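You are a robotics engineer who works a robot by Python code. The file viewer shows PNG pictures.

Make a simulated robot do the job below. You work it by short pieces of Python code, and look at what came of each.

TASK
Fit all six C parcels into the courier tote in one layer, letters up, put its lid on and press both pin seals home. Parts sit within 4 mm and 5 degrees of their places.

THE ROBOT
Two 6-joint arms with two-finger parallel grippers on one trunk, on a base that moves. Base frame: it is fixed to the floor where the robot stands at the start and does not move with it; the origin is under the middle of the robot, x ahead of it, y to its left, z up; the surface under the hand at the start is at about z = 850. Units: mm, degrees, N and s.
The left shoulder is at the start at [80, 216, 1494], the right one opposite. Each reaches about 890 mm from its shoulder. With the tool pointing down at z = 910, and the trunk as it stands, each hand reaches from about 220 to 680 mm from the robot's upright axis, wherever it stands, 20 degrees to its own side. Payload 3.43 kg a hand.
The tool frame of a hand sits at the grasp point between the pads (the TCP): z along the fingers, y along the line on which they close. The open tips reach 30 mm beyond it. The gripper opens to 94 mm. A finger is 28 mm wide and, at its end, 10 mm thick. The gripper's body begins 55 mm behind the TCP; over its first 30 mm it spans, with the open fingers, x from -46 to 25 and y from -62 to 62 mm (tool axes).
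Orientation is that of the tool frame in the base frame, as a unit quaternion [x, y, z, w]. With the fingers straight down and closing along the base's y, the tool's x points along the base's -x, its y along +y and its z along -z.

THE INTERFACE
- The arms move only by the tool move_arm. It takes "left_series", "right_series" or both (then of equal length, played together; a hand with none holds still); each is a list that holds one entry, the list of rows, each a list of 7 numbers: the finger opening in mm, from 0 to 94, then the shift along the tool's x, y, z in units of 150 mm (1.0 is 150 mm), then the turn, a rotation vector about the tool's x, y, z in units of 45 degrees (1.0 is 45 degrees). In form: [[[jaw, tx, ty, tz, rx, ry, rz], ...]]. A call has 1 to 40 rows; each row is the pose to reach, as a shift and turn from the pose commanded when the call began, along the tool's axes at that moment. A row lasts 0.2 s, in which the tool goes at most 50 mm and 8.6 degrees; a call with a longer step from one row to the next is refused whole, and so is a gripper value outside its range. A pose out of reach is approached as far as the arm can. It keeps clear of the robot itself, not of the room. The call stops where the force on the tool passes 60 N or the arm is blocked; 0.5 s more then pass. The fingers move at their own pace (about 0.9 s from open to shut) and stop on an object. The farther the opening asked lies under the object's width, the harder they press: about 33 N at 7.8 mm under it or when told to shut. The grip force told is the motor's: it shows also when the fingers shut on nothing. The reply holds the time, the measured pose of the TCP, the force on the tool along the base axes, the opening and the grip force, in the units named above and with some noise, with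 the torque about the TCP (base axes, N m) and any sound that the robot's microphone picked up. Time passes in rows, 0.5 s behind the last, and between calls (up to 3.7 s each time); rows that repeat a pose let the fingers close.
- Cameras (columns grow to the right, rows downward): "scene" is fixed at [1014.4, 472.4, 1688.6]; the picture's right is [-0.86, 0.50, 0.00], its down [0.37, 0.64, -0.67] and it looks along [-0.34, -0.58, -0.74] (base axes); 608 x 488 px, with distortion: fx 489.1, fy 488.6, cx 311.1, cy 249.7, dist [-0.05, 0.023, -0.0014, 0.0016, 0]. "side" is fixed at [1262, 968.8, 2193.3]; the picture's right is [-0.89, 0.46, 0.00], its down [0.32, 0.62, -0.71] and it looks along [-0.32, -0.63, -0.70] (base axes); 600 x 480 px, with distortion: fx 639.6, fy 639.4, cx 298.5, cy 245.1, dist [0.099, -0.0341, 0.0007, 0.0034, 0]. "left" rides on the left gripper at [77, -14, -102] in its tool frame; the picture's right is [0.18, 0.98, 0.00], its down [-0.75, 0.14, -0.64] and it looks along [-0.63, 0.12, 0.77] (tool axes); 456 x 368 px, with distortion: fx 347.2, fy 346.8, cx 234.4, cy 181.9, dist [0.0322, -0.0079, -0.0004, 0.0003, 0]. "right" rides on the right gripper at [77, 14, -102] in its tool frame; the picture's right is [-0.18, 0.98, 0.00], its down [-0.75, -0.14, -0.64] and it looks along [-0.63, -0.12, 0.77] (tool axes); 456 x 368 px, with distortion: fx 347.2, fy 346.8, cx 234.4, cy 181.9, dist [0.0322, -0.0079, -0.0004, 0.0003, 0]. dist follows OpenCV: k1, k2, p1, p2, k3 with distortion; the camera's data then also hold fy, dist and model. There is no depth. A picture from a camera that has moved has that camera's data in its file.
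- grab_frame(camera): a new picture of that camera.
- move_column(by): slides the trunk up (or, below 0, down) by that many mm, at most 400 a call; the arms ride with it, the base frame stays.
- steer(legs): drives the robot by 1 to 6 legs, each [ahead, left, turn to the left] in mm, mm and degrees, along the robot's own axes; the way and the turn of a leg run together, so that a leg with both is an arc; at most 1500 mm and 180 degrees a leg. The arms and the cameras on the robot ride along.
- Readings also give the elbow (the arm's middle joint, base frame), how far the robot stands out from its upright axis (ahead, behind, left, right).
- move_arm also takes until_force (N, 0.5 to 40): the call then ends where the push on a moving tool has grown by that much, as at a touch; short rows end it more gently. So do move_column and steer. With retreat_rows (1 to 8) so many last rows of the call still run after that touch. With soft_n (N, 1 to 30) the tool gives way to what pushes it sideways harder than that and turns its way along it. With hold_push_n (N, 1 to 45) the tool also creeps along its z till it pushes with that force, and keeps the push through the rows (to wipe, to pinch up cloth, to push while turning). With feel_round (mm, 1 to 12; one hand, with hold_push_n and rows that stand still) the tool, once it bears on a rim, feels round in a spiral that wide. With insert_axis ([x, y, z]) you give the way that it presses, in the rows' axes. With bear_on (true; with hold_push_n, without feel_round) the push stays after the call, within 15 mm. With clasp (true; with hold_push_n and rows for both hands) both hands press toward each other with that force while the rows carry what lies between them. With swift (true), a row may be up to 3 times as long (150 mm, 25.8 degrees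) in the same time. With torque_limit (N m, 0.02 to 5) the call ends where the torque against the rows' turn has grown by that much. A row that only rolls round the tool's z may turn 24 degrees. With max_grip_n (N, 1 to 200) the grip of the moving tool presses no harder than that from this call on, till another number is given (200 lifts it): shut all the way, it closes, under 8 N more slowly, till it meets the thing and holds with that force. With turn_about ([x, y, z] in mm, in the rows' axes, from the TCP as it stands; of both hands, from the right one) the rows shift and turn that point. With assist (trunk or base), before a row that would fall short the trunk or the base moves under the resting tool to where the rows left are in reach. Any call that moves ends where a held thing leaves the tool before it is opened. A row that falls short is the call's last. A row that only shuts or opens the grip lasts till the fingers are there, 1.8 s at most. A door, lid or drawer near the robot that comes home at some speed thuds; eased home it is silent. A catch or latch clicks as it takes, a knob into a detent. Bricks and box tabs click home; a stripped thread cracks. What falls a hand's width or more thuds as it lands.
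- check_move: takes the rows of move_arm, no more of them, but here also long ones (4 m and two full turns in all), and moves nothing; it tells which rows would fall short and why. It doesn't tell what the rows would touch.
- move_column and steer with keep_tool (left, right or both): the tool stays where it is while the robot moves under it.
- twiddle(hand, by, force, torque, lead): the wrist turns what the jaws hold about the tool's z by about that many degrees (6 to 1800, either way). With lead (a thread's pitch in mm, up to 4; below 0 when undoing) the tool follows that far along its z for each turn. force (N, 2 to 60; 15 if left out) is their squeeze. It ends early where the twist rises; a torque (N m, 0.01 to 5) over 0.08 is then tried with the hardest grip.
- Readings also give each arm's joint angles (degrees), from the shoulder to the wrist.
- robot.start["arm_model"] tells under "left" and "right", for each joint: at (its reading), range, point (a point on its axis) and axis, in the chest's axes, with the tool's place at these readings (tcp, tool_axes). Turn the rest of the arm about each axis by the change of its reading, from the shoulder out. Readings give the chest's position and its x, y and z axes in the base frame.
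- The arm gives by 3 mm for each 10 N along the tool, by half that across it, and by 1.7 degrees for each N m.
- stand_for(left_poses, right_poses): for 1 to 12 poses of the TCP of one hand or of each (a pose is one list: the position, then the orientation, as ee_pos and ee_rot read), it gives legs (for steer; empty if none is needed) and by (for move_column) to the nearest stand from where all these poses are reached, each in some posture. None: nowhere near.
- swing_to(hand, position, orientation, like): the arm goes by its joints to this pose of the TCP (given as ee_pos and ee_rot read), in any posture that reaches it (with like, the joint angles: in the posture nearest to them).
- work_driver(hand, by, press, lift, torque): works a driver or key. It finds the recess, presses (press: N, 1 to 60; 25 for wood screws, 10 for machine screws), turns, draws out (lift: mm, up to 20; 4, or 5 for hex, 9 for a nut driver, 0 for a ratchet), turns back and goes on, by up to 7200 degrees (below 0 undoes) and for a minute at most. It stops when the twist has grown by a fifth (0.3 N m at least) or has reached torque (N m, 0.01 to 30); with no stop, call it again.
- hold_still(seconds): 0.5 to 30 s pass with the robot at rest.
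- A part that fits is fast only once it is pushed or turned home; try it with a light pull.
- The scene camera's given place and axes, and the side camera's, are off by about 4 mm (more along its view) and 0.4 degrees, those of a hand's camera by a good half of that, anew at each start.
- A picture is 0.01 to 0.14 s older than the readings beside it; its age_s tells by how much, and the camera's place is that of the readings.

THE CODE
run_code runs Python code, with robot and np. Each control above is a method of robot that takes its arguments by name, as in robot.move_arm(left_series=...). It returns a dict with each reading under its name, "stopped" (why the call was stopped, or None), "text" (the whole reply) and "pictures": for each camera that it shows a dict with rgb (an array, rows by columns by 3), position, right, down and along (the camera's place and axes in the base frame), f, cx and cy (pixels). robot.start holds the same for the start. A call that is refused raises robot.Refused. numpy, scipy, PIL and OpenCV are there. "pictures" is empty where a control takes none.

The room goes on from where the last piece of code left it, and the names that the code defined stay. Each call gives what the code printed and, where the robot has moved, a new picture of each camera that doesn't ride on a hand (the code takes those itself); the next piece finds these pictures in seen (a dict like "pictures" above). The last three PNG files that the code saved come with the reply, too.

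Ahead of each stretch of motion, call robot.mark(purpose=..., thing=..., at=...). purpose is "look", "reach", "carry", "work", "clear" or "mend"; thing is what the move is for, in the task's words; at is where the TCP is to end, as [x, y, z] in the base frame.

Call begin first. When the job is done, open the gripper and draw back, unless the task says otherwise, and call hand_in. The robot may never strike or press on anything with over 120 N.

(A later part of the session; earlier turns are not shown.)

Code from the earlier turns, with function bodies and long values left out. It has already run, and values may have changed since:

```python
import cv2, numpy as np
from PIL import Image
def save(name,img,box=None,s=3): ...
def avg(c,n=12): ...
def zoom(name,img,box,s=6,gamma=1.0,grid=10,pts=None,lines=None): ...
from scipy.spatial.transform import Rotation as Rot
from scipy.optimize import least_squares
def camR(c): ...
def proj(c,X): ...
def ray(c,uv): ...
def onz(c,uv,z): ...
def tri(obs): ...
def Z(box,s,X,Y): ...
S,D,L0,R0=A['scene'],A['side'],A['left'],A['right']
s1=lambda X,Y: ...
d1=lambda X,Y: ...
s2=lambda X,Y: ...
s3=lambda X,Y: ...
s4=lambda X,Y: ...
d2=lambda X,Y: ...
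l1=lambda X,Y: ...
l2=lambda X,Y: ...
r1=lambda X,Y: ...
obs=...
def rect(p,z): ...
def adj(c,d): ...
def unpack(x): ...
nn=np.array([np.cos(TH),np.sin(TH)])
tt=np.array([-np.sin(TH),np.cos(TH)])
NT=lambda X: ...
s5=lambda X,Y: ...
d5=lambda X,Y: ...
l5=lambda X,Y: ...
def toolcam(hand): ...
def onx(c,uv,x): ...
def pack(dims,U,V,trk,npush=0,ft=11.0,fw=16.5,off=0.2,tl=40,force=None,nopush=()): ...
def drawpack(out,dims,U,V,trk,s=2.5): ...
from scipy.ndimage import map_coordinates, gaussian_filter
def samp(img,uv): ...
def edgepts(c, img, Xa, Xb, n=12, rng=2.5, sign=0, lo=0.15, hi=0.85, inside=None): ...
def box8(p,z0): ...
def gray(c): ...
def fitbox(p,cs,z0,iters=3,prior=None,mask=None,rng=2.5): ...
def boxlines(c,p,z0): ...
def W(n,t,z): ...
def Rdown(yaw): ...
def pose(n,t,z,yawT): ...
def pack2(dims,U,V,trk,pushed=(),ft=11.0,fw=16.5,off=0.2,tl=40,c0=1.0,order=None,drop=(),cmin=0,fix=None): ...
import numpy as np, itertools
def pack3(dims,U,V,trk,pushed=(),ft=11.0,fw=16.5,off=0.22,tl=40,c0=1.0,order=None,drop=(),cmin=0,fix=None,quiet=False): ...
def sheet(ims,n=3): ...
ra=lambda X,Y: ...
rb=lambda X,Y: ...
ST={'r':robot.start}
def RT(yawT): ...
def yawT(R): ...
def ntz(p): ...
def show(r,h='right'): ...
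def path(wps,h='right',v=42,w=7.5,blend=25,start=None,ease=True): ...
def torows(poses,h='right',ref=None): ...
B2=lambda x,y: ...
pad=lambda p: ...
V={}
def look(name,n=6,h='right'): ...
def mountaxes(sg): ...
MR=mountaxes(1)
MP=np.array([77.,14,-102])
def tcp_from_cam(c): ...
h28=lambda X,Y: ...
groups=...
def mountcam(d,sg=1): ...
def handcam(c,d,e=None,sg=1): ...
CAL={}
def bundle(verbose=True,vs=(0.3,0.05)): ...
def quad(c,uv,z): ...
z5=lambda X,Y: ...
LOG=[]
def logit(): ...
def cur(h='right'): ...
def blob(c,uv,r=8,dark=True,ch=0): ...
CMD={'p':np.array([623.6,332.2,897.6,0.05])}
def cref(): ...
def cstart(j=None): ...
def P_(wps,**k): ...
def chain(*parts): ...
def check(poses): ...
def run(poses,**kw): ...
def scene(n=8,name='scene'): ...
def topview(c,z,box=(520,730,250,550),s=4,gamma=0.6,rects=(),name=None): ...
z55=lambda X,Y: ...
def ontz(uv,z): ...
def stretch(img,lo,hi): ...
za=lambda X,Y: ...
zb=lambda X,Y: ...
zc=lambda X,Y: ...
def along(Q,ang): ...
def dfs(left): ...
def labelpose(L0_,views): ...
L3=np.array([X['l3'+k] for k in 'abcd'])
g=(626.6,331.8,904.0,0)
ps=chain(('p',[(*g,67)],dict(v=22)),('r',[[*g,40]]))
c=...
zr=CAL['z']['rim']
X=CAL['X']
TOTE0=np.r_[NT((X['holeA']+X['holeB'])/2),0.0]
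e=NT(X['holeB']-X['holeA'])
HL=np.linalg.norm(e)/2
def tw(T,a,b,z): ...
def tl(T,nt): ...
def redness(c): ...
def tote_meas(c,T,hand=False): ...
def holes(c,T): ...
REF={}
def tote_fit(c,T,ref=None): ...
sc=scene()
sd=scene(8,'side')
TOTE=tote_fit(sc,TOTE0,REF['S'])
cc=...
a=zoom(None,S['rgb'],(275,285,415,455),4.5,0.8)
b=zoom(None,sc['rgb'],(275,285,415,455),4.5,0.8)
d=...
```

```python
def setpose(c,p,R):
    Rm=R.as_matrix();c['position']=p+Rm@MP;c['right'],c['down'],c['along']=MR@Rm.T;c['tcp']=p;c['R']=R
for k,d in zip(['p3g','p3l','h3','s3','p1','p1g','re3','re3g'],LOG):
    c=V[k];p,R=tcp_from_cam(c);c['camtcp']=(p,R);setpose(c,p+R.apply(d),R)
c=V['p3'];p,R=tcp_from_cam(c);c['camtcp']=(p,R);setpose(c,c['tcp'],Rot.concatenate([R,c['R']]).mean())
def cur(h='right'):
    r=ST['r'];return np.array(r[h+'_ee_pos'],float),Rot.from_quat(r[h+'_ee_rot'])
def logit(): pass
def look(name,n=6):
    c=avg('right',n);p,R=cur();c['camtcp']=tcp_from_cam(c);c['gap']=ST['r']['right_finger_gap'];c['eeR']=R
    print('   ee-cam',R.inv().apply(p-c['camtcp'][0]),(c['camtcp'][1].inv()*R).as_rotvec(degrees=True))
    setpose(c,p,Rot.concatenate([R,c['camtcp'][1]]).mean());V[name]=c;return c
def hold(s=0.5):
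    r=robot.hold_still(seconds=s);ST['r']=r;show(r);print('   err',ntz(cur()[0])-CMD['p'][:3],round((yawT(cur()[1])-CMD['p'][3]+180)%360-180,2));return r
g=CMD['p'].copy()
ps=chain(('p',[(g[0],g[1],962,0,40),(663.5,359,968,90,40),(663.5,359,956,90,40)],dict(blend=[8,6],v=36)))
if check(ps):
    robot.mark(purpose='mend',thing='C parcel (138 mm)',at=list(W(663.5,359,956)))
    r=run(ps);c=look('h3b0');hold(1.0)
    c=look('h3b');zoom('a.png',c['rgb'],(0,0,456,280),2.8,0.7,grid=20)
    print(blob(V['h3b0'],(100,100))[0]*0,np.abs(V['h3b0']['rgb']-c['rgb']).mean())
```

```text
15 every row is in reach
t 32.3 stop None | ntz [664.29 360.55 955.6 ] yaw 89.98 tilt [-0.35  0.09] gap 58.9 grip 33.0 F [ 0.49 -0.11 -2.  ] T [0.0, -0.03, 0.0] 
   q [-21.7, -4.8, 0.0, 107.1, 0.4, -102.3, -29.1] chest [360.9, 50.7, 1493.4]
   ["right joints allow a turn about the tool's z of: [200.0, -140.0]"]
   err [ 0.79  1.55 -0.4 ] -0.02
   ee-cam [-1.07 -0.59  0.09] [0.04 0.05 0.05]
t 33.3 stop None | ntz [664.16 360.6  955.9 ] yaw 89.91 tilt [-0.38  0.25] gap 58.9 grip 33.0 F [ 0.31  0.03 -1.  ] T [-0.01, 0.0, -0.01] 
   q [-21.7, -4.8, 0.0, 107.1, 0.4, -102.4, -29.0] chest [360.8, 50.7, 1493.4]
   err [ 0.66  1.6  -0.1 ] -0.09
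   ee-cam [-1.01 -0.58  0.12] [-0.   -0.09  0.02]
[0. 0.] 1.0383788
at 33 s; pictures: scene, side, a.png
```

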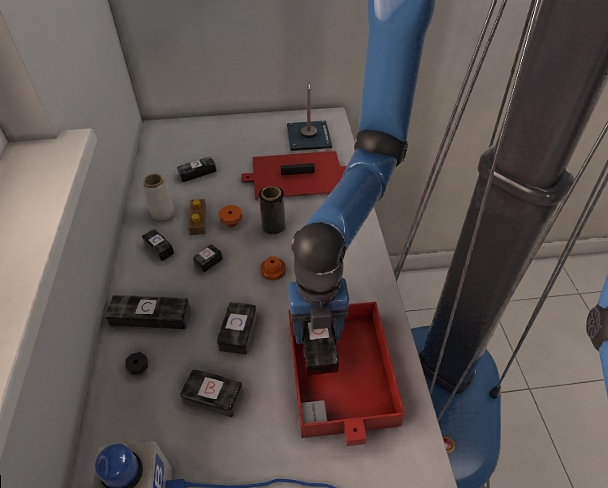

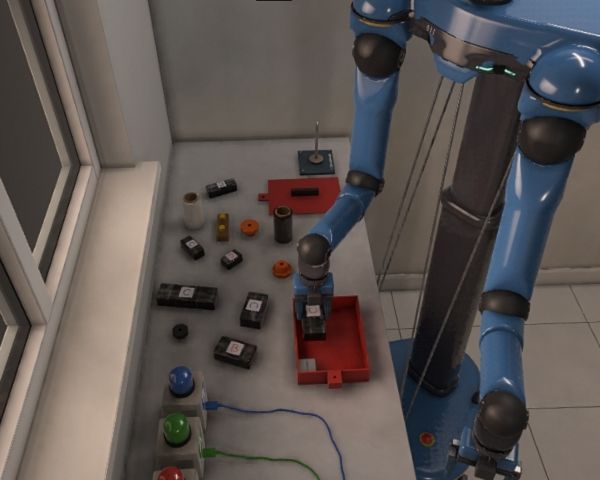

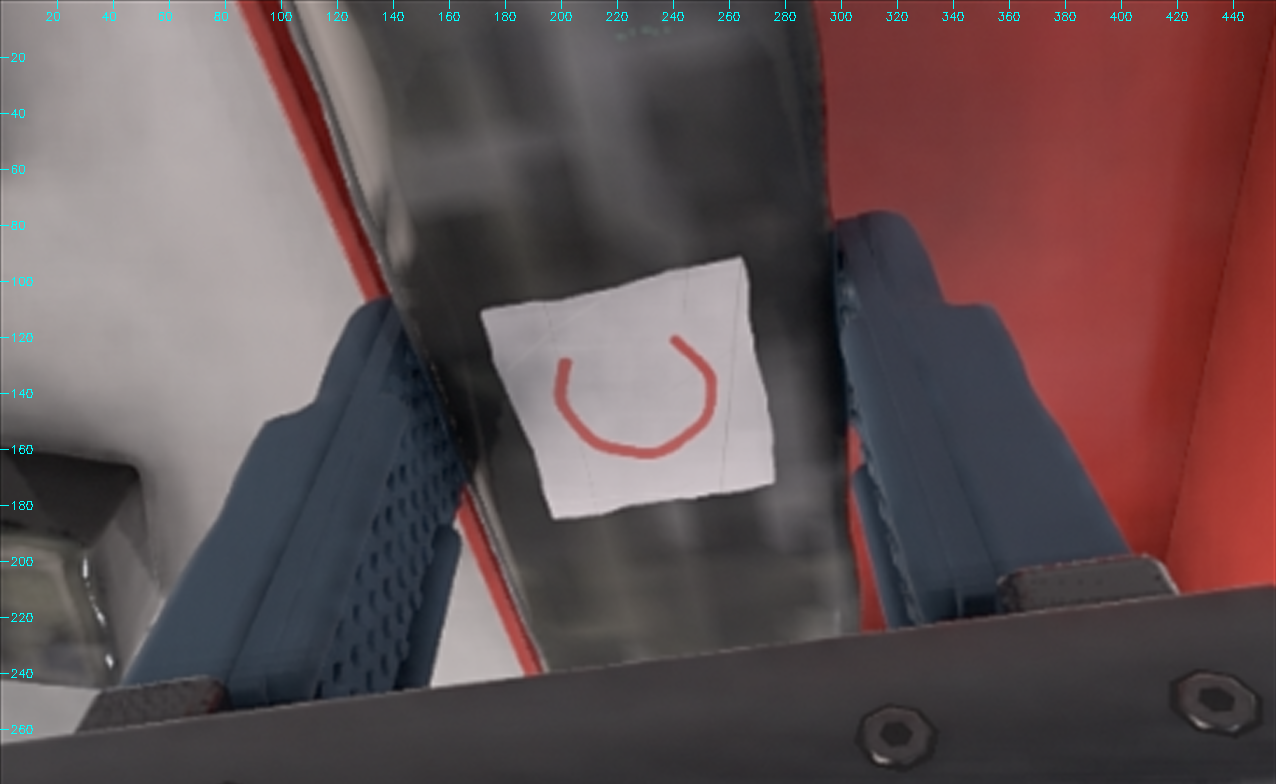

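```python
for k,uv,r_ in [('s3',(132,560),14),('re3',(227,362),11),('re3g',(124,521),14)]: obs['holeA'].append((k,blob(V[k],h28(*uv),r_)[0]))
obs['earA1'].append(('re3',h28(85,295)));obs['earA2'].append(('re3',h28(184,451)))
obs['earA2'].append(('s3',h28(86,653)));obs['earA2'].append(('re3g',h28(80,617)))
obs['in_farA']=[('re3',h28(485,667))];groups['rim'].append('in_farA')
V['R0']=dict(R0);setpose(V['R0'],np.array(robot.start['right_ee_pos']),tcp_from_cam(R0)[1])
bundle();X=CAL['X'];zr=CAL['z']['rim']
for k in ['holeA','holeB','in_farA','rim_farA','rim_farB','rim_nearA','rim_nearB','trk']: print(k,ntz(X[k]))
L3=np.array([X['l3'+k] for k in 'abcd']);print(ntz(L3.mean(0)))
hc=lambda k:handcam(V[k],CAL['d'][3])
lab3g=np.array([h28(481,312),h28(742,257),h28(775,482),h28(554,520)])
print('re3',labelpose(L3,[(hc('re3'),np.array([h28(507,190),h28(714,142),h28(744,341),h28(565,377)]))]))
print('re3g',labelpose(L3,[(hc('re3g'),lab3g)]),ntz(V['re3g']['tcp']))
print('now',labelpose(L3,[(hc('h3b'),lab3g)]),ntz(V['h3b']['tcp']))
print('far end',NT(onz(hc('re3'),[h28(600,565),h28(700,550),h28(800,534)],890.5)))
print('far wall',NT(onz(hc('h3b'),[h28(238,3),h28(362,298),h28(262,3),h28(385,290),h28(525,672)],zr)))
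quad(CAL['C']['p3'],[z5(138,143),z5(607,48),z5(702,932),z5(379,980)],883.5)
```

```text
cost 34.28004234947825 339
[[-3.1  -2.68 -2.35  0.01  0.16 -0.19]
 [-0.11 -1.58  1.15  0.    0.12 -0.08]
 [-0.92 -0.56  1.28 -0.01  0.13 -0.12]
 [-3.19  2.63  1.72  0.07 -0.12 -0.12]]
{'rim': np.float64(902.59), 'table': np.float64(851.52), 'lid': np.float64(857.46), 'pin': np.float64(887.07)} [ 0.89 29.44 13.82]
{'R0': array([ 0.01, -0.11,  0.06, -0.02, -0.01, -0.01]), 'h3': array([-0.02,  0.16, -0.16,  0.03,  0.01,  0.01]), 'p1': array([ 0.03, -0.01,  0.02, -0.  , -0.01, -0.  ]), 'p3': array([ 0.08,  0.17,  0.15,  0.03, -0.01,  0.  ]), 'p3g': array([-0.21, -0.09, -0.14, -0.01,  0.01,  0.  ]), 're3': array([-0.29, -0.05,  0.  , -0.  ,  0.01, -0.02]), 're3g': array([ 0.08, -0.25,  0.33, -0.02, -0.01,  0.  ]), 's3': array([ 0.19,  0.14, -0.09,  0.01, -0.01,  0.01])}
S rms 0.12 []
D rms 0.17 []
L0 rms 0.3 []
h3 rms 0.11 []
s3 rms 0.12 []
re3 rms 0.06 []
re3g rms 0.13 []
R0 rms 0.07 []
p1 rms 0.09 []
p3 rms 0.12 []
p3g rms 0.06 []
holeA [626.16 263.99 902.51]
holeB [625.69 532.39 902.72]
in_farA [709.39 284.1  902.59]
rim_farA [712.6  280.97 902.57]
rim_farB [712.32 516.31 902.69]
rim_nearA [539.07 281.32 902.59]
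rim_nearB [539.01 516.05 902.59]
trk [667.72 471.31 895.23]
[574.78  63.59 886.73]
re3 (array([627.14, 334.37, 891.77, 275.92]), np.float64(0.18669753036206962))
re3g (array([625.96, 336.07, 891.91, 275.73]), np.float64(0.12973418810320675)) [626.47 335.8  904.1 ]
now (array([663.78, 360.06, 943.92,   5.69]), np.float64(0.2431887216296226)) [664.16 360.6  955.9 ]
far end [[694.98 313.31]
 [694.61 335.59]
 [693.95 357.29]]
far wall [[712.   310.2 ]
 [712.31 356.93]
 [708.67 310.79]
 [707.86 356.21]
 [711.28 457.92]]
ctr [575.05  62.5 ] a 55.6 @174.5 b 137.8 @84.3
at 33 s; pictures: none, as the robot has not moved
```

```python
TOTE=np.array([625.85,398.4,0.08])
ps=chain(('p',[(661.5,359,945,90.1,40),(661.5,359,906,90.1,40)],dict(v=20,blend=4,ease=False)),('r',[[661.5,357,905.8,90.1,40],[661.5,355,905.8,90.1,40],[661.5,353,905.8,90.1,40]]))
if check(ps):
    robot.mark(purpose='mend',thing='C parcel (138 mm)',at=list(W(662,355,905)))
    r=run(ps,until_force=3)
    c=look('s3b');zoom('a.png',c['rgb'],(0,0,456,280),2.8,0.7,grid=20)
    sc=scene();print([(s,NT(onz(sc,u,zr))) for s,u in holes(sc,TOTE)])
```

```text
6 every row is in reach
t 36.2 stop None | ntz [663.05 354.2  906.7 ] yaw 89.91 tilt [-0.38  0.25] gap 58.9 grip 33.0 F [-0.06  1.61 -1.6 ] T [0.02, -0.02, 0.0] 
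   q [-21.5, -5.8, 0.0, 99.2, 0.4, -93.4, -29.3] chest [360.8, 50.9, 1493.4]
   ["right joints allow a turn about the tool's z of: [200.0, -140.0]"]
   err [1.55 1.2  0.9 ] -0.19
   ee-cam [ 0.51  0.18 -0.56] [0.05 0.01 0.01]
[(1, array([[625.72, 532.2 ]]))]
at 36 s; pictures: scene, side, a.png
```

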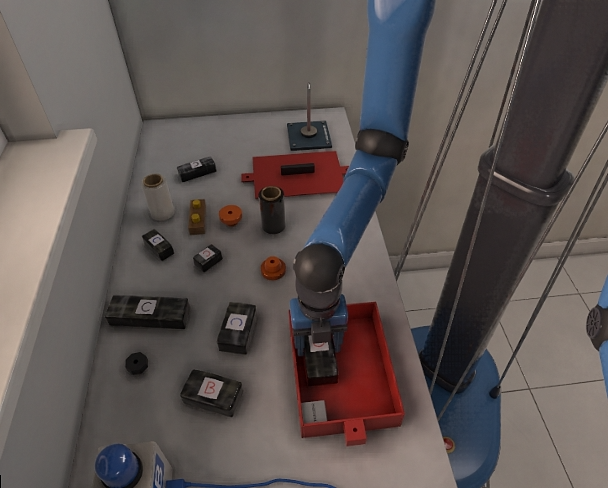

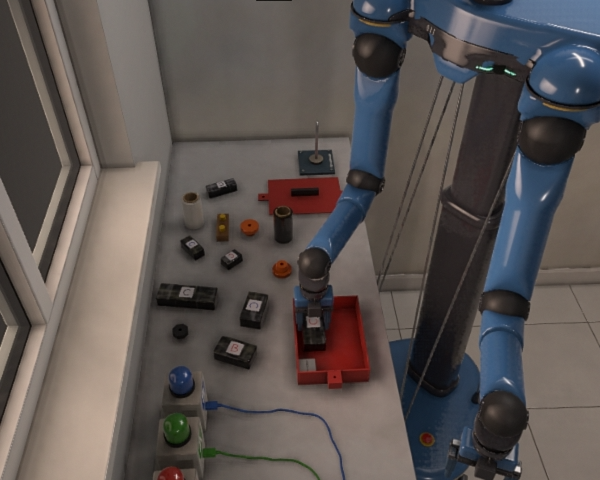

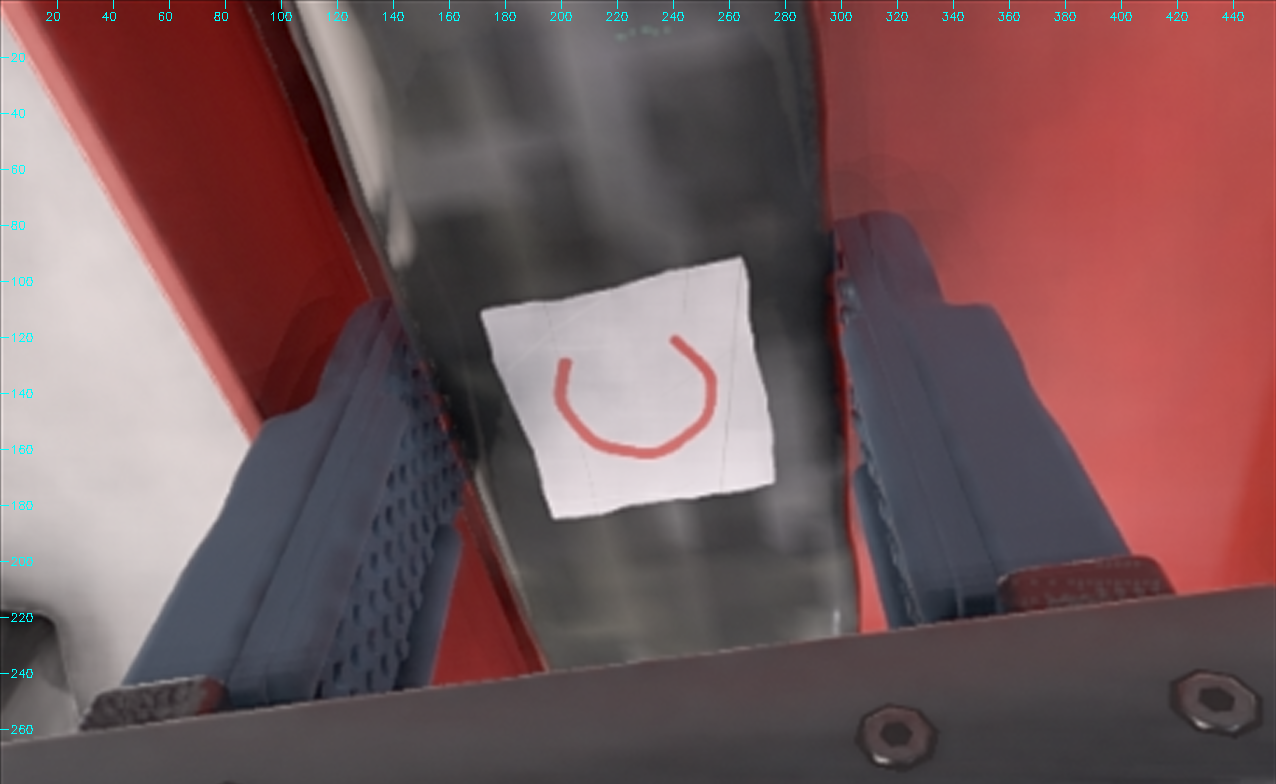

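```python
sc=scene(16)
zoom('a.png',sc['rgb'],(280,290,380,430),8,0.6)
a=topview(sc,892,(600,730,380,500),5);b=topview(sc,859.2,(600,730,380,500),5)
Image.fromarray(np.hstack([a,b])).save('b.png')
```

```text
at 36 s; pictures: a.png, b.png
```

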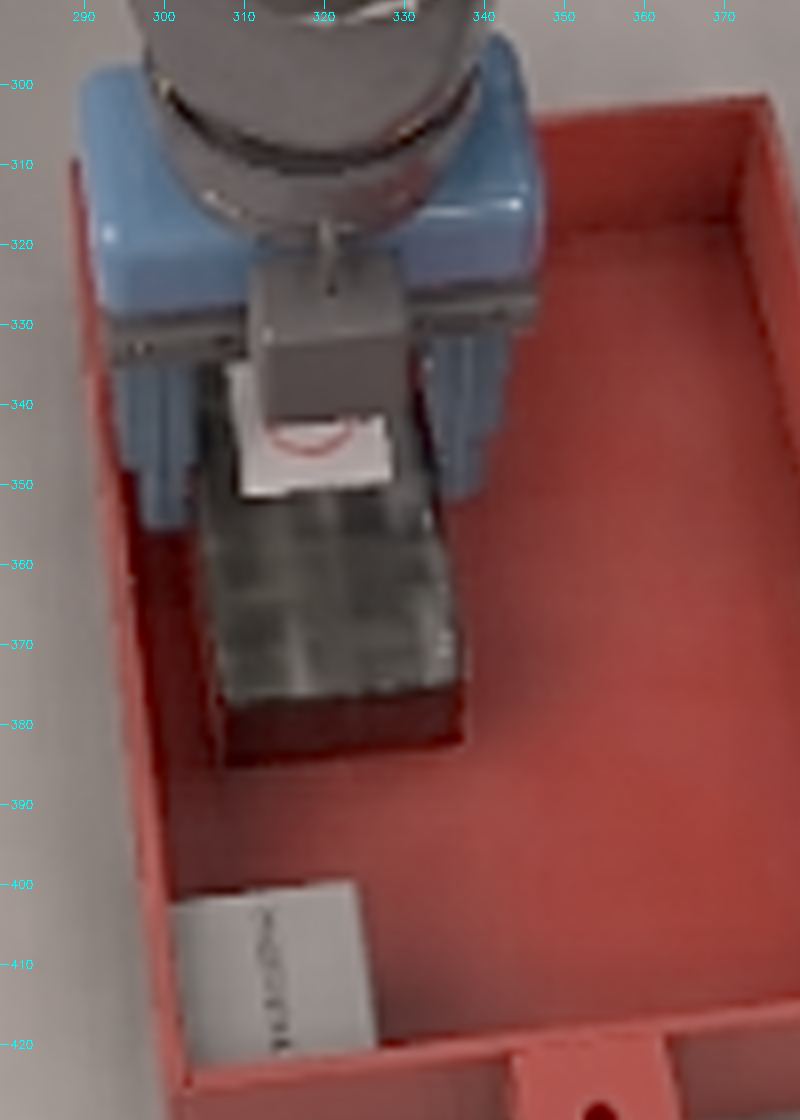

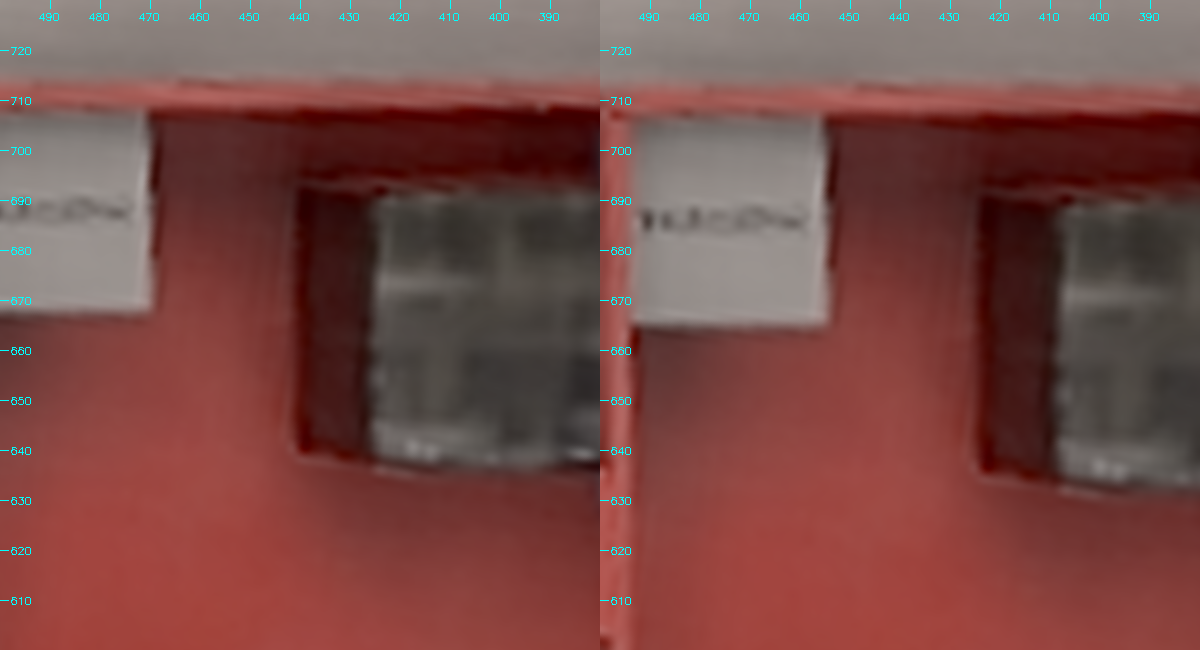

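```python
y=90.1
ps=chain(('r',[[661.3,353.3,903.6,y,40],[661.3,353.3,903.6,y,64],[661.3,353.3,903.6,y,64]]),('r',[[661.3,353.3,918,y,64],[659,353.3,932,y,64],[640,353.3,934,y,30],[622,353.3,932,y,4],[616,353.3,926,y,4],[616,353.3,912,y,4],[617,353.3,900,y,4]]))
if check(ps):
    robot.mark(purpose='work',thing='C parcel (138 mm)',at=list(W(641,354,900)))
    r=run(ps)
    c=look('pp3');zoom('a.png',c['rgb'],(0,0,456,280),2.8,0.7,grid=20)
```

```text
10 every row is in reach
t 38.9 stop None | ntz [618.74 354.47 899.5 ] yaw 89.98 tilt [-0.03  0.16] gap 3.3 grip 0.1 F [-0.42 -0.29 -0.2 ] T [-0.04, 0.0, 0.0] 
   q [-29.2, -8.8, 0.0, 100.9, 0.1, -92.0, -21.7] chest [360.6, 50.7, 1493.4]
   ["right joints allow a turn about the tool's z of: [190.0, -150.0]"]
   err [ 1.74  1.17 -0.5 ] -0.12
   ee-cam [-1.35 -0.61 -0.58] [ 0.11 -0.12 -0.07]
at 39 s; pictures: scene, side, a.png
```

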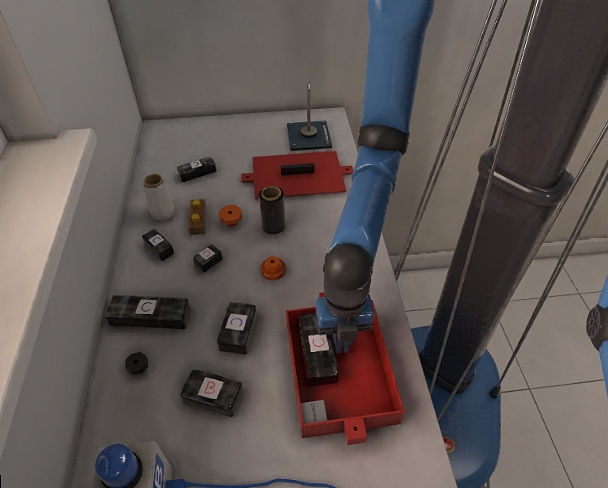

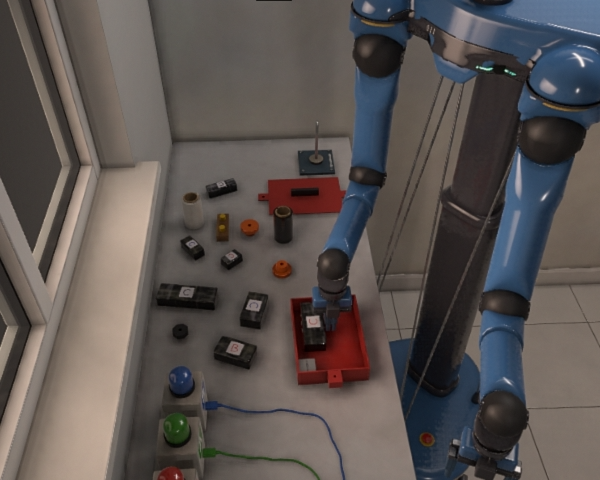

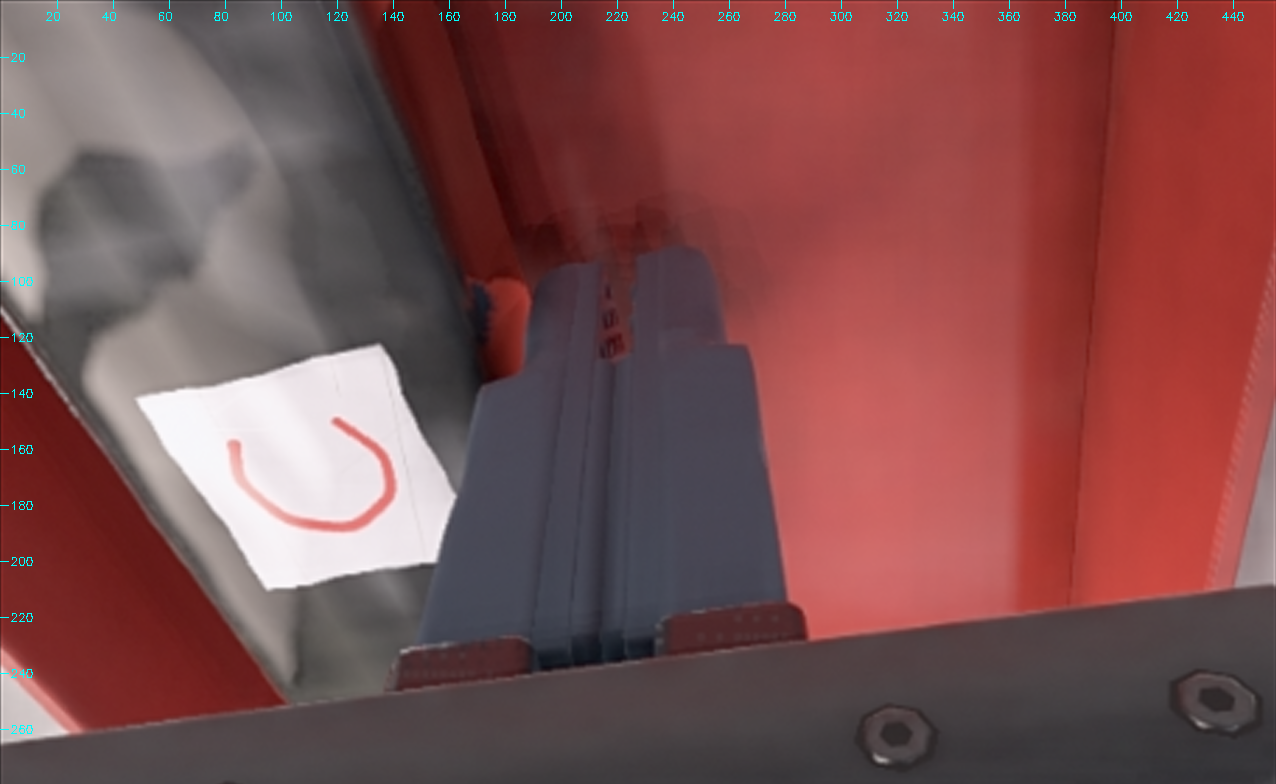

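```python
T0=np.array([625.85,398.4,0.08])
def chan(c): return gaussian_filter(c['rgb'][...,1].astype(float),0.5)
def tote_track(c,T,ref,verbose=True):
    """match patches of the outer rim and the ears against the start picture (green channel)"""
    a,b=86.7,117.7;patches=[]
    def P(a0,a1,b0,b1,z=None):
        A_,B_=np.meshgrid(np.arange(a0,a1+.1,1.),np.arange(b0,b1+.1,1.));patches.append((A_.ravel(),B_.ravel(),zr if z is None else z))
    for b0 in range(-110,110,28): P(a-3,a+5,b0,b0+26);P(-a-5,-a+3,b0,b0+26)
    for a0 in (-84,-54,24,54): P(a0,a0+30,-b-7,-b+2)
    P(-20,20,-156,-124);P(-8,8,126,142);P(-8,8,-142,-126);P(-21,21,124,147)
    for a0 in (-80,-50,24,52): P(a0,a0+26,b-6,b+6,851.5)
    I0,I1=chan(ref),chan(c);tm=[samp(I0,proj(ref,tw(T0,*p))) for p in patches];nz=lambda v:(v-v.mean())/(np.linalg.norm(v-v.mean())+1e-6)
    tm=[nz(v) for v in tm];from scipy.ndimage import spline_filter;Sp=spline_filter(I1)
    def sc_(x):
        out=[]
        for p,t in zip(patches,tm):
            uv=proj(c,tw(x,*p));out.append(nz(map_coordinates(Sp,[uv[:,1],uv[:,0]],order=3,prefilter=False))@t)
        return np.array(out)
    from scipy.optimize import minimize
    cost=lambda x,s:np.log(1+(1-sc_(x))/s).sum()
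    x=np.array(T,float)
    for s in (0.3,0.03):
        x=minimize(cost,x,args=(s,),method='Nelder-Mead',options=dict(initial_simplex=x+np.r_[[[0,0,0]],np.diag([1.5,1.5,.7])],xatol=.02,fatol=1e-3)).x
    if verbose: print('tote',x,'good',(sc_(x)>.93).sum(),'/',len(patches))
    return x
def totepose(T):
    global sc,sd
    sc=scene();sd=scene(8,'side')
    a=tote_track(sc,T,adj(S,CAL['d'][0]));b=tote_track(sd,a,adj(D,CAL['d'][1]))
    print('holes',[(s,(NT(onz(sc,u,zr))-NT(tw(a,0,s*HL,zr))).round(2).tolist()) for s,u in holes(sc,a)])
    return 0.7*a+0.3*b
HL=134.2
TOTE=totepose(TOTE)
cp=hc('pp3')
print('near wall floor',tl(TOTE,NT(onz(cp,[h28(1113,5),h28(1070,600)],856.6))),'rim',tl(TOTE,NT(onz(cp,[h28(1275,375),h28(1228,585),h28(3,672),h28(60,728)],zr))))
lp,e=labelpose(L3[:3],[(cp,np.array([h28(135,398),h28(381,344),h28(480,560)]))]);print(lp,e)
lp,e=labelpose(L3[[0,1,3]],[(cp,np.array([h28(135,398),h28(381,344),h28(269,590)]))]);print(lp,e,ntz(L3[[0,1,3]].mean(0))-ntz(L3.mean(0)))
print('P3 near bottom',tl(TOTE,NT(onz(cp,[h28(445,5),h28(510,215)],856.6))),'near top',tl(TOTE,NT(onz(cp,[h28(365,20),h28(478,330)],889))),'far top',tl(TOTE,NT(onz(cp,[h28(5,312),h28(285,703)],890))))
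```

```text
tote [628.47 396.35   1.6 ] good 20 / 28
tote [628.57 396.39   1.56] good 22 / 28
holes [(1, [[0.11, -0.25]])]
near wall floor [[-81.76 -70.16]
 [-82.92  44.7 ]] rim [[-86.56 -40.04]
 [-86.69  -5.22]
 [ 89.91 -24.7 ]
 [ 89.71 -10.8 ]]
[657.06 347.3  895.71   6.29] 0.8034517651463561
[669.15 348.59 893.97   6.77] 0.02408711703469317 [ 5.12 -6.39  0.11]
P3 near bottom [[  4.81 -89.06]
 [  5.27 -59.64]] near top [[  5.63 -95.32]
 [  6.12 -58.37]] far top [[ 62.35 -73.34]
 [ 63.15   4.92]]
at 39 s; pictures: none, as the robot has not moved
```

```python
def err(): p,R=cur();return np.r_[ntz(p)-CMD['p'][:3],(yawT(R)-CMD['p'][3]+180)%360-180]
def TL(a,b,z,yaw,j,e=None):
    q=np.r_[NT(tw(TOTE,a,b,z))[0],z,yaw+TOTE[2]]
    return np.r_[q-(0 if e is None else e),j]
def here(): p,R=cur();return np.r_[tl(TOTE,NT(p)),p[2],yawT(R)-TOTE[2]]
print(here());e=err();e[3]=0
ps=np.array([TL(a,b,899.5,90,4,e) for a,b in [(-5,-42),(0,-42.5),(5,-43),(10,-43.5)]])
if check(ps):
    robot.mark(purpose='work',thing='C parcel (138 mm)',at=list(W(*ps[-1][:3])))
    r=run(ps,until_force=3);print(here())
    c=look('pp3b');zoom('a.png',c['rgb'],(0,0,456,280),2.8,0.7,grid=20)
    TOTE=totepose(TOTE)
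    def tview(c,z,T=None,s=4,box=(-100,100,-160,160),gamma=0.6,name=None,rects=()):
        T=TOTE if T is None else T;a0,a1,b0,b1=box;bg,ag=np.meshgrid(b1-np.arange(int((b1-b0)*s))/s,a1-np.arange(int((a1-a0)*s))/s)
        uv=proj(c,tw(T,ag.ravel(),bg.ravel(),z)).reshape(*ag.shape,2).astype(np.float32)
        o=cv2.remap((255*(np.clip(c['rgb'],0,255)/255)**gamma).astype(np.float32),uv[...,0],uv[...,1],cv2.INTER_CUBIC);o=np.clip(o,0,255).astype(np.uint8).copy()
        Q=lambda a,b:(int(round((b1-b)*s)),int(round((a1-a)*s)))
        for b in range(int(b0//10+1)*10,int(b1),10):
            x=Q(a1,b)[0];cv2.line(o,(x,0),(x,8),(0,255,255),1);cv2.putText(o,str(b),(x-12,20),0,0.35,(0,255,255),1)
        for a in range(int(a0//10+1)*10,int(a1),10):
            y=Q(a,b1)[1];cv2.line(o,(0,y),(8,y),(0,255,255),1);cv2.putText(o,str(a),(10,y+4),0,0.35,(0,255,255),1)
        for a,a2,b,b2 in [(-82.8,82.8,-113.7,113.7),*rects]: cv2.rectangle(o,Q(a,b),Q(a2,b2),(0,255,0),1)
        if name: Image.fromarray(o).save(name)
        return o
    tview(hc('pp3b'),890,s=6,box=(-20,100,-120,40),name='b.png')
```

```text
[-10.92 -41.6  899.5   88.39]
4 every row is in reach
t 40.2 stop None | ntz [639.58 352.88 899.9 ] yaw 91.31 tilt [-0.25  0.03] gap 3.2 grip 0.0 F [ 0.38  0.39 -1.4 ] T [0.01, -0.04, -0.02] 
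   q [-25.4, -7.8, 0.0, 100.1, 0.2, -92.2, -26.9] chest [360.6, 50.8, 1493.4]
   ["right joints allow a turn about the tool's z of: [200.0, -140.0]"]
   err [ 1.61  0.89 -0.1 ] -0.28
[  9.86 -43.78 899.9   89.72]
   ee-cam [-0.53 -1.61  0.89] [-0.12  0.07 -0.06]
tote [628.53 396.4    1.62] good 19 / 28
tote [628.66 396.45   1.58] good 23 / 28
holes [(1, [[0.1, -0.3]])]
at 40 s; pictures: scene, side, a.png, b.png
```

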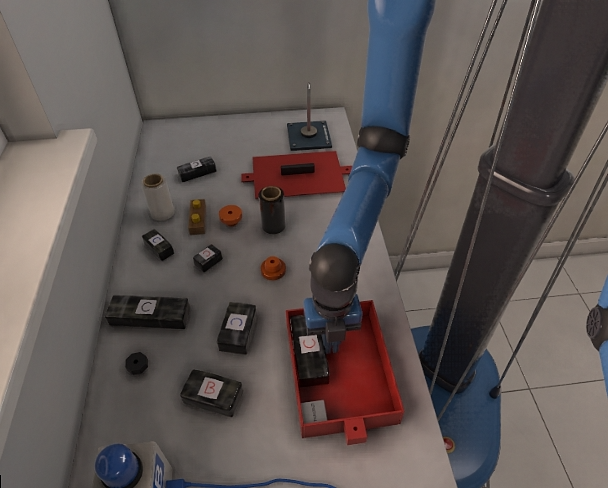

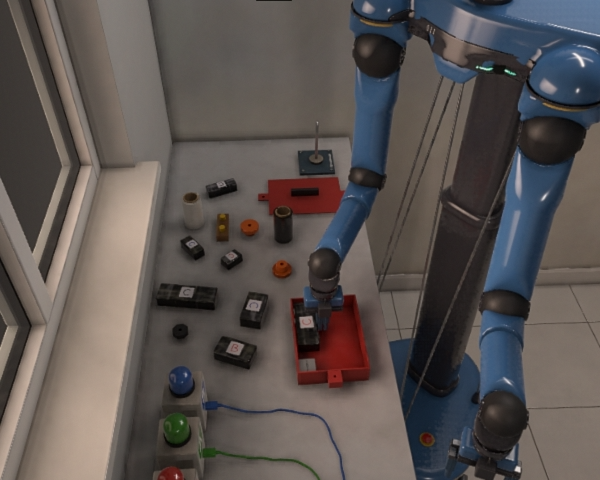

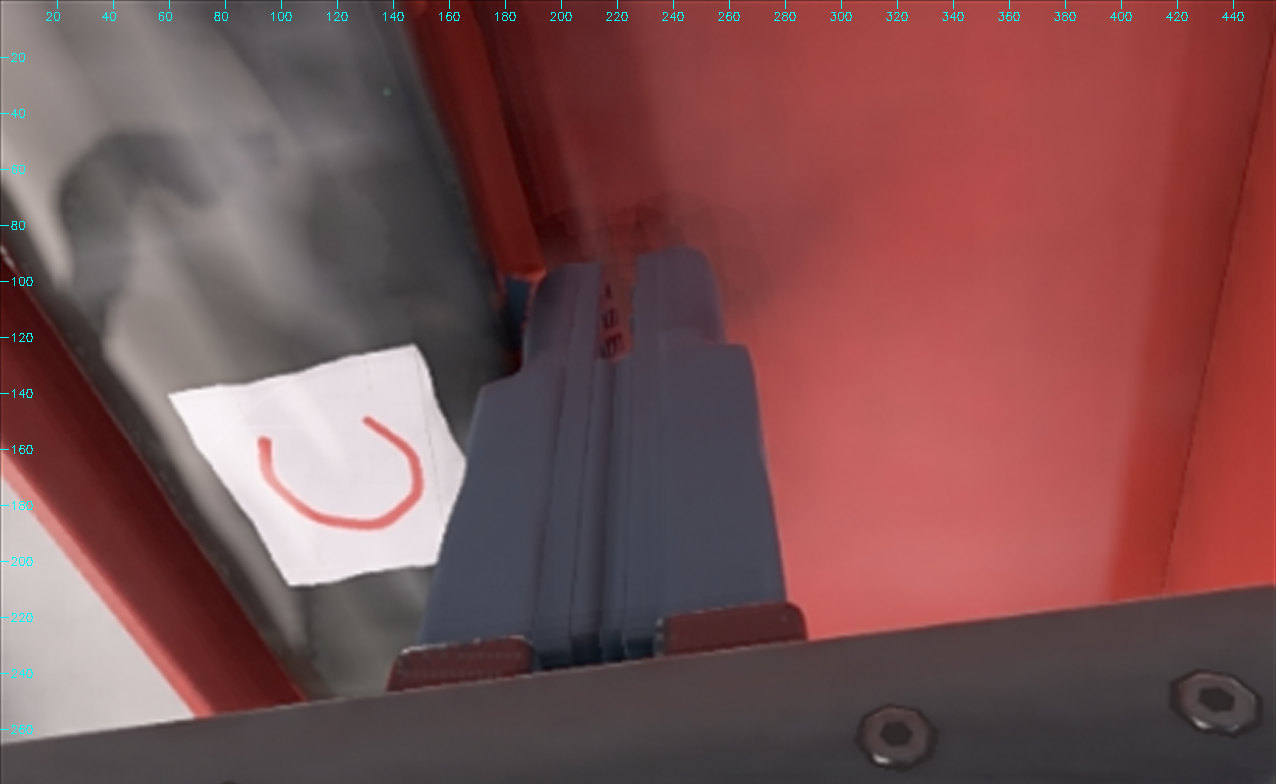

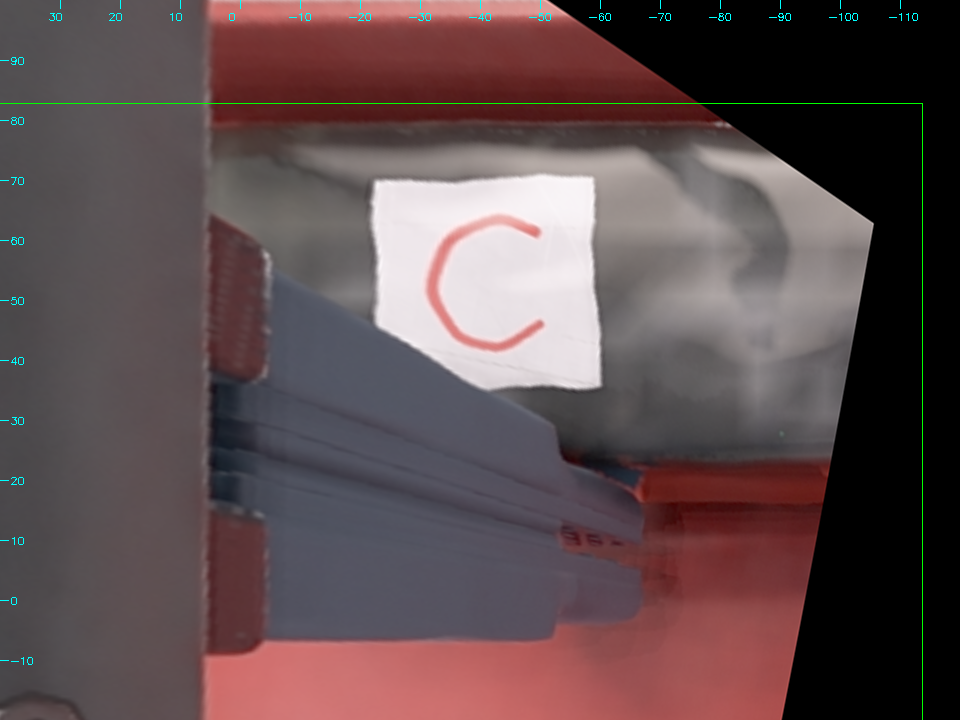

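```python
e=err();e[3]=0
ps=chain(('r',[TL(11.5,-44,899.5,90,4,e),TL(12.6,-44.2,899.5,90,4,e),TL(12.6,-44.2,899.5,90,4,e),TL(9,-44,905,90,4,e)]),('p',[tuple(TL(8,-44,960,90,4,e)),(805,242,975,76,76)],dict(blend=25)))
if check(ps):
    robot.mark(purpose='reach',thing='C parcel (100 by 58 mm)',at=list(W(805,242,975)))
    r=run(ps)
    c=look('p2');zoom('a.png',c['rgb'],(0,0,456,280),2.8,0.7,grid=20)
    TOTE=totepose(TOTE);tview(sc,891,name='b.png')
```

```text
12 every row is in reach
t 43.1 stop None | ntz [805.36 245.1  973.7 ] yaw 76.11 tilt [-0.25  0.06] gap 75.8 grip 0.1 F [0.61 0.6  0.4 ] T [0.0, -0.02, -0.02] 
   q [9.7, -1.5, 0.0, 106.9, 0.2, -105.7, -46.9] chest [360.6, 50.8, 1493.4]
   ["right joints allow a turn about the tool's z of: [210.0, -120.0]"]
   err [ 0.36  3.1  -1.3 ] 0.11
   ee-cam [-0.58 -0.48  0.46] [-0.01 -0.06  0.08]
tote [628.5  396.34   1.63] good 23 / 28
tote [628.75 396.34   1.65] good 26 / 28
holes [(-1, [[0.31, -0.42]]), (1, [[0.12, -0.23]])]
at 43 s; pictures: scene, side, a.png, b.png
```

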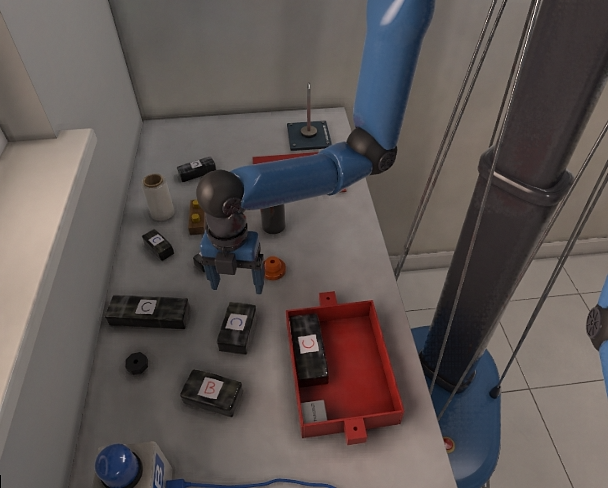

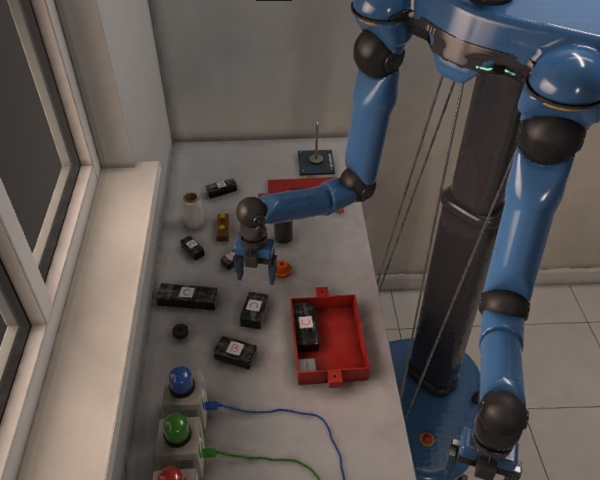

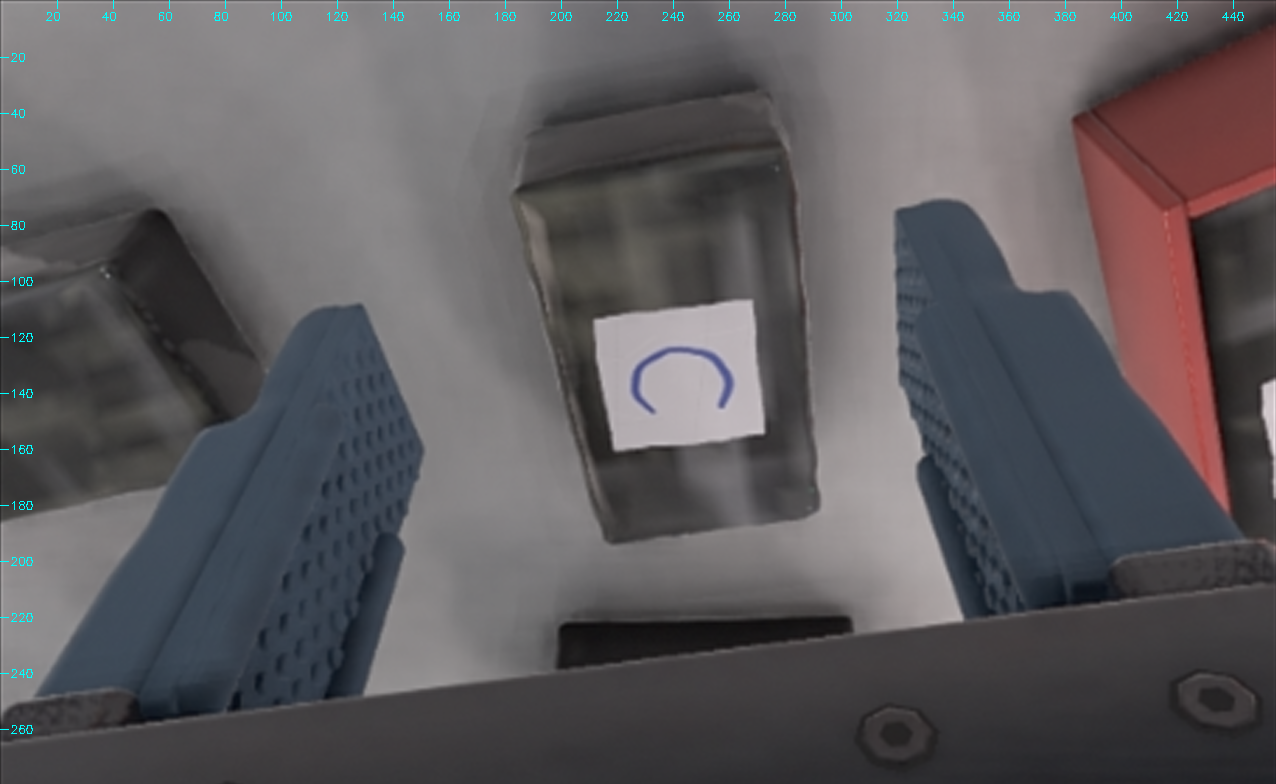

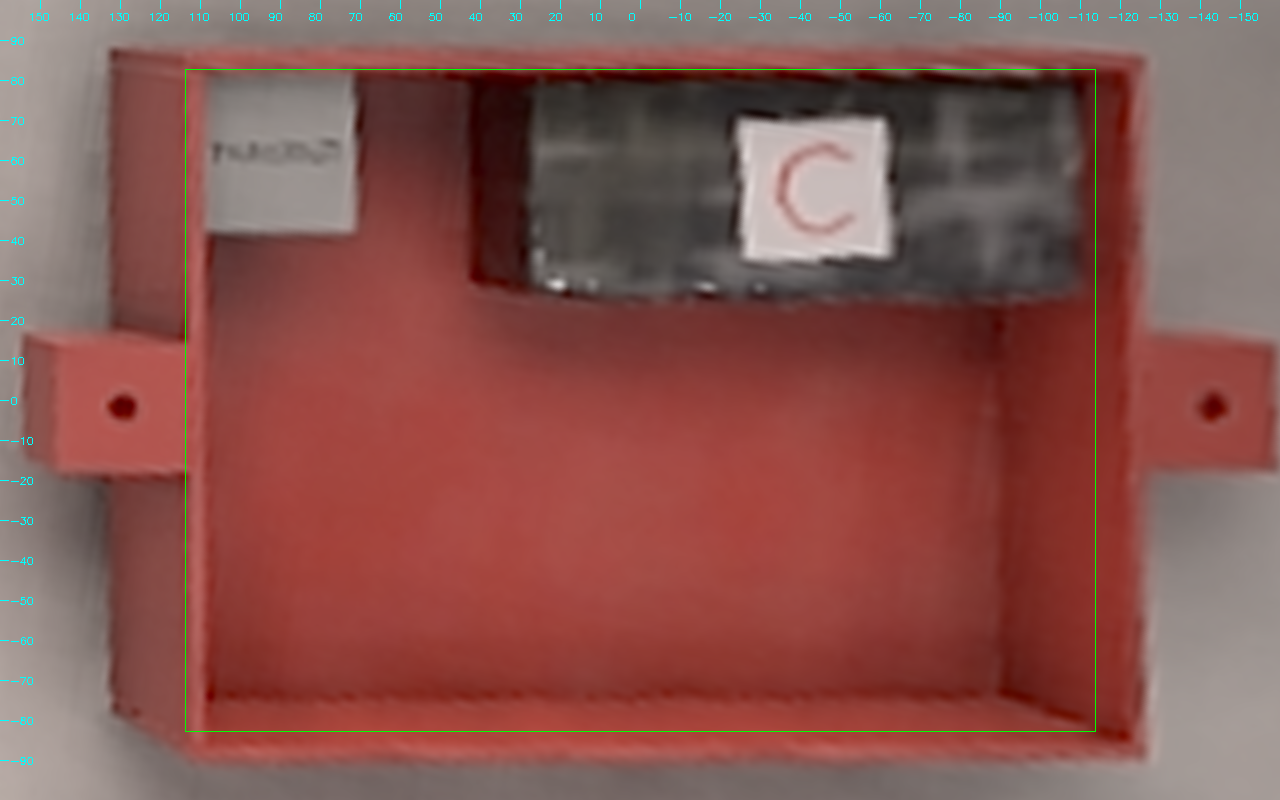

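```python
def label(n,view,huv,suv):
    out=[]
    for k,a,b in zip('abcd',huv,suv):
        obs['l'+n+k]=[('S',b),(view,a)];Xp,e=tri([(hc(view),a),(CAL['C']['S'],b)]);out.append(Xp);print(ntz(Xp),e)
    return np.array(out)
L2=label('2','p2',[h28(594,319),h28(752,299),h28(765,434),h28(615,451)],[s2(953,232),s2(1070,245),s2(1036,356),s2(910,342)])
print(ntz(L2.mean(0)));zl=L2[:,2].mean()
def rview(c,ctr,ang,z,half=(45,70),s=7,name=None,gamma=0.6):
    return tview(c,z,T=np.array([*ctr,ang]),s=s,box=(-half[1],half[1],-half[0],half[0]),name=name,gamma=gamma)
a=rview(hc('p2'),(816,286),76,zl-2);b=rview(CAL['C']['S'],(816,286),76,zl-2)
Image.fromarray(np.hstack([a,b])).save('a.png')
print('near bottom',tl(np.array([816,286,76]),NT(onz(hc('p2'),[h28(535,128),h28(650,104),h28(760,88)],851.5))))
```

```text
[826.33 265.53 887.64] [array([-0.4,  0.2]), array([0.1, 0. ])]
[793.51 274.48 888.91] [array([-0.2,  0.1]), array([ 0.1, -0. ])]
[803.69 309.46 887.24] [array([-0.7,  0.3]), array([0.3, 0. ])]
[838.46 300.21 885.84] [array([-0.7,  0.2]), array([0.2, 0. ])]
[815.5  287.42 887.41]
near bottom [[-47.24 -23.16]
 [-47.69   3.09]
 [-46.62  27.28]]
at 43 s; pictures: a.png
```

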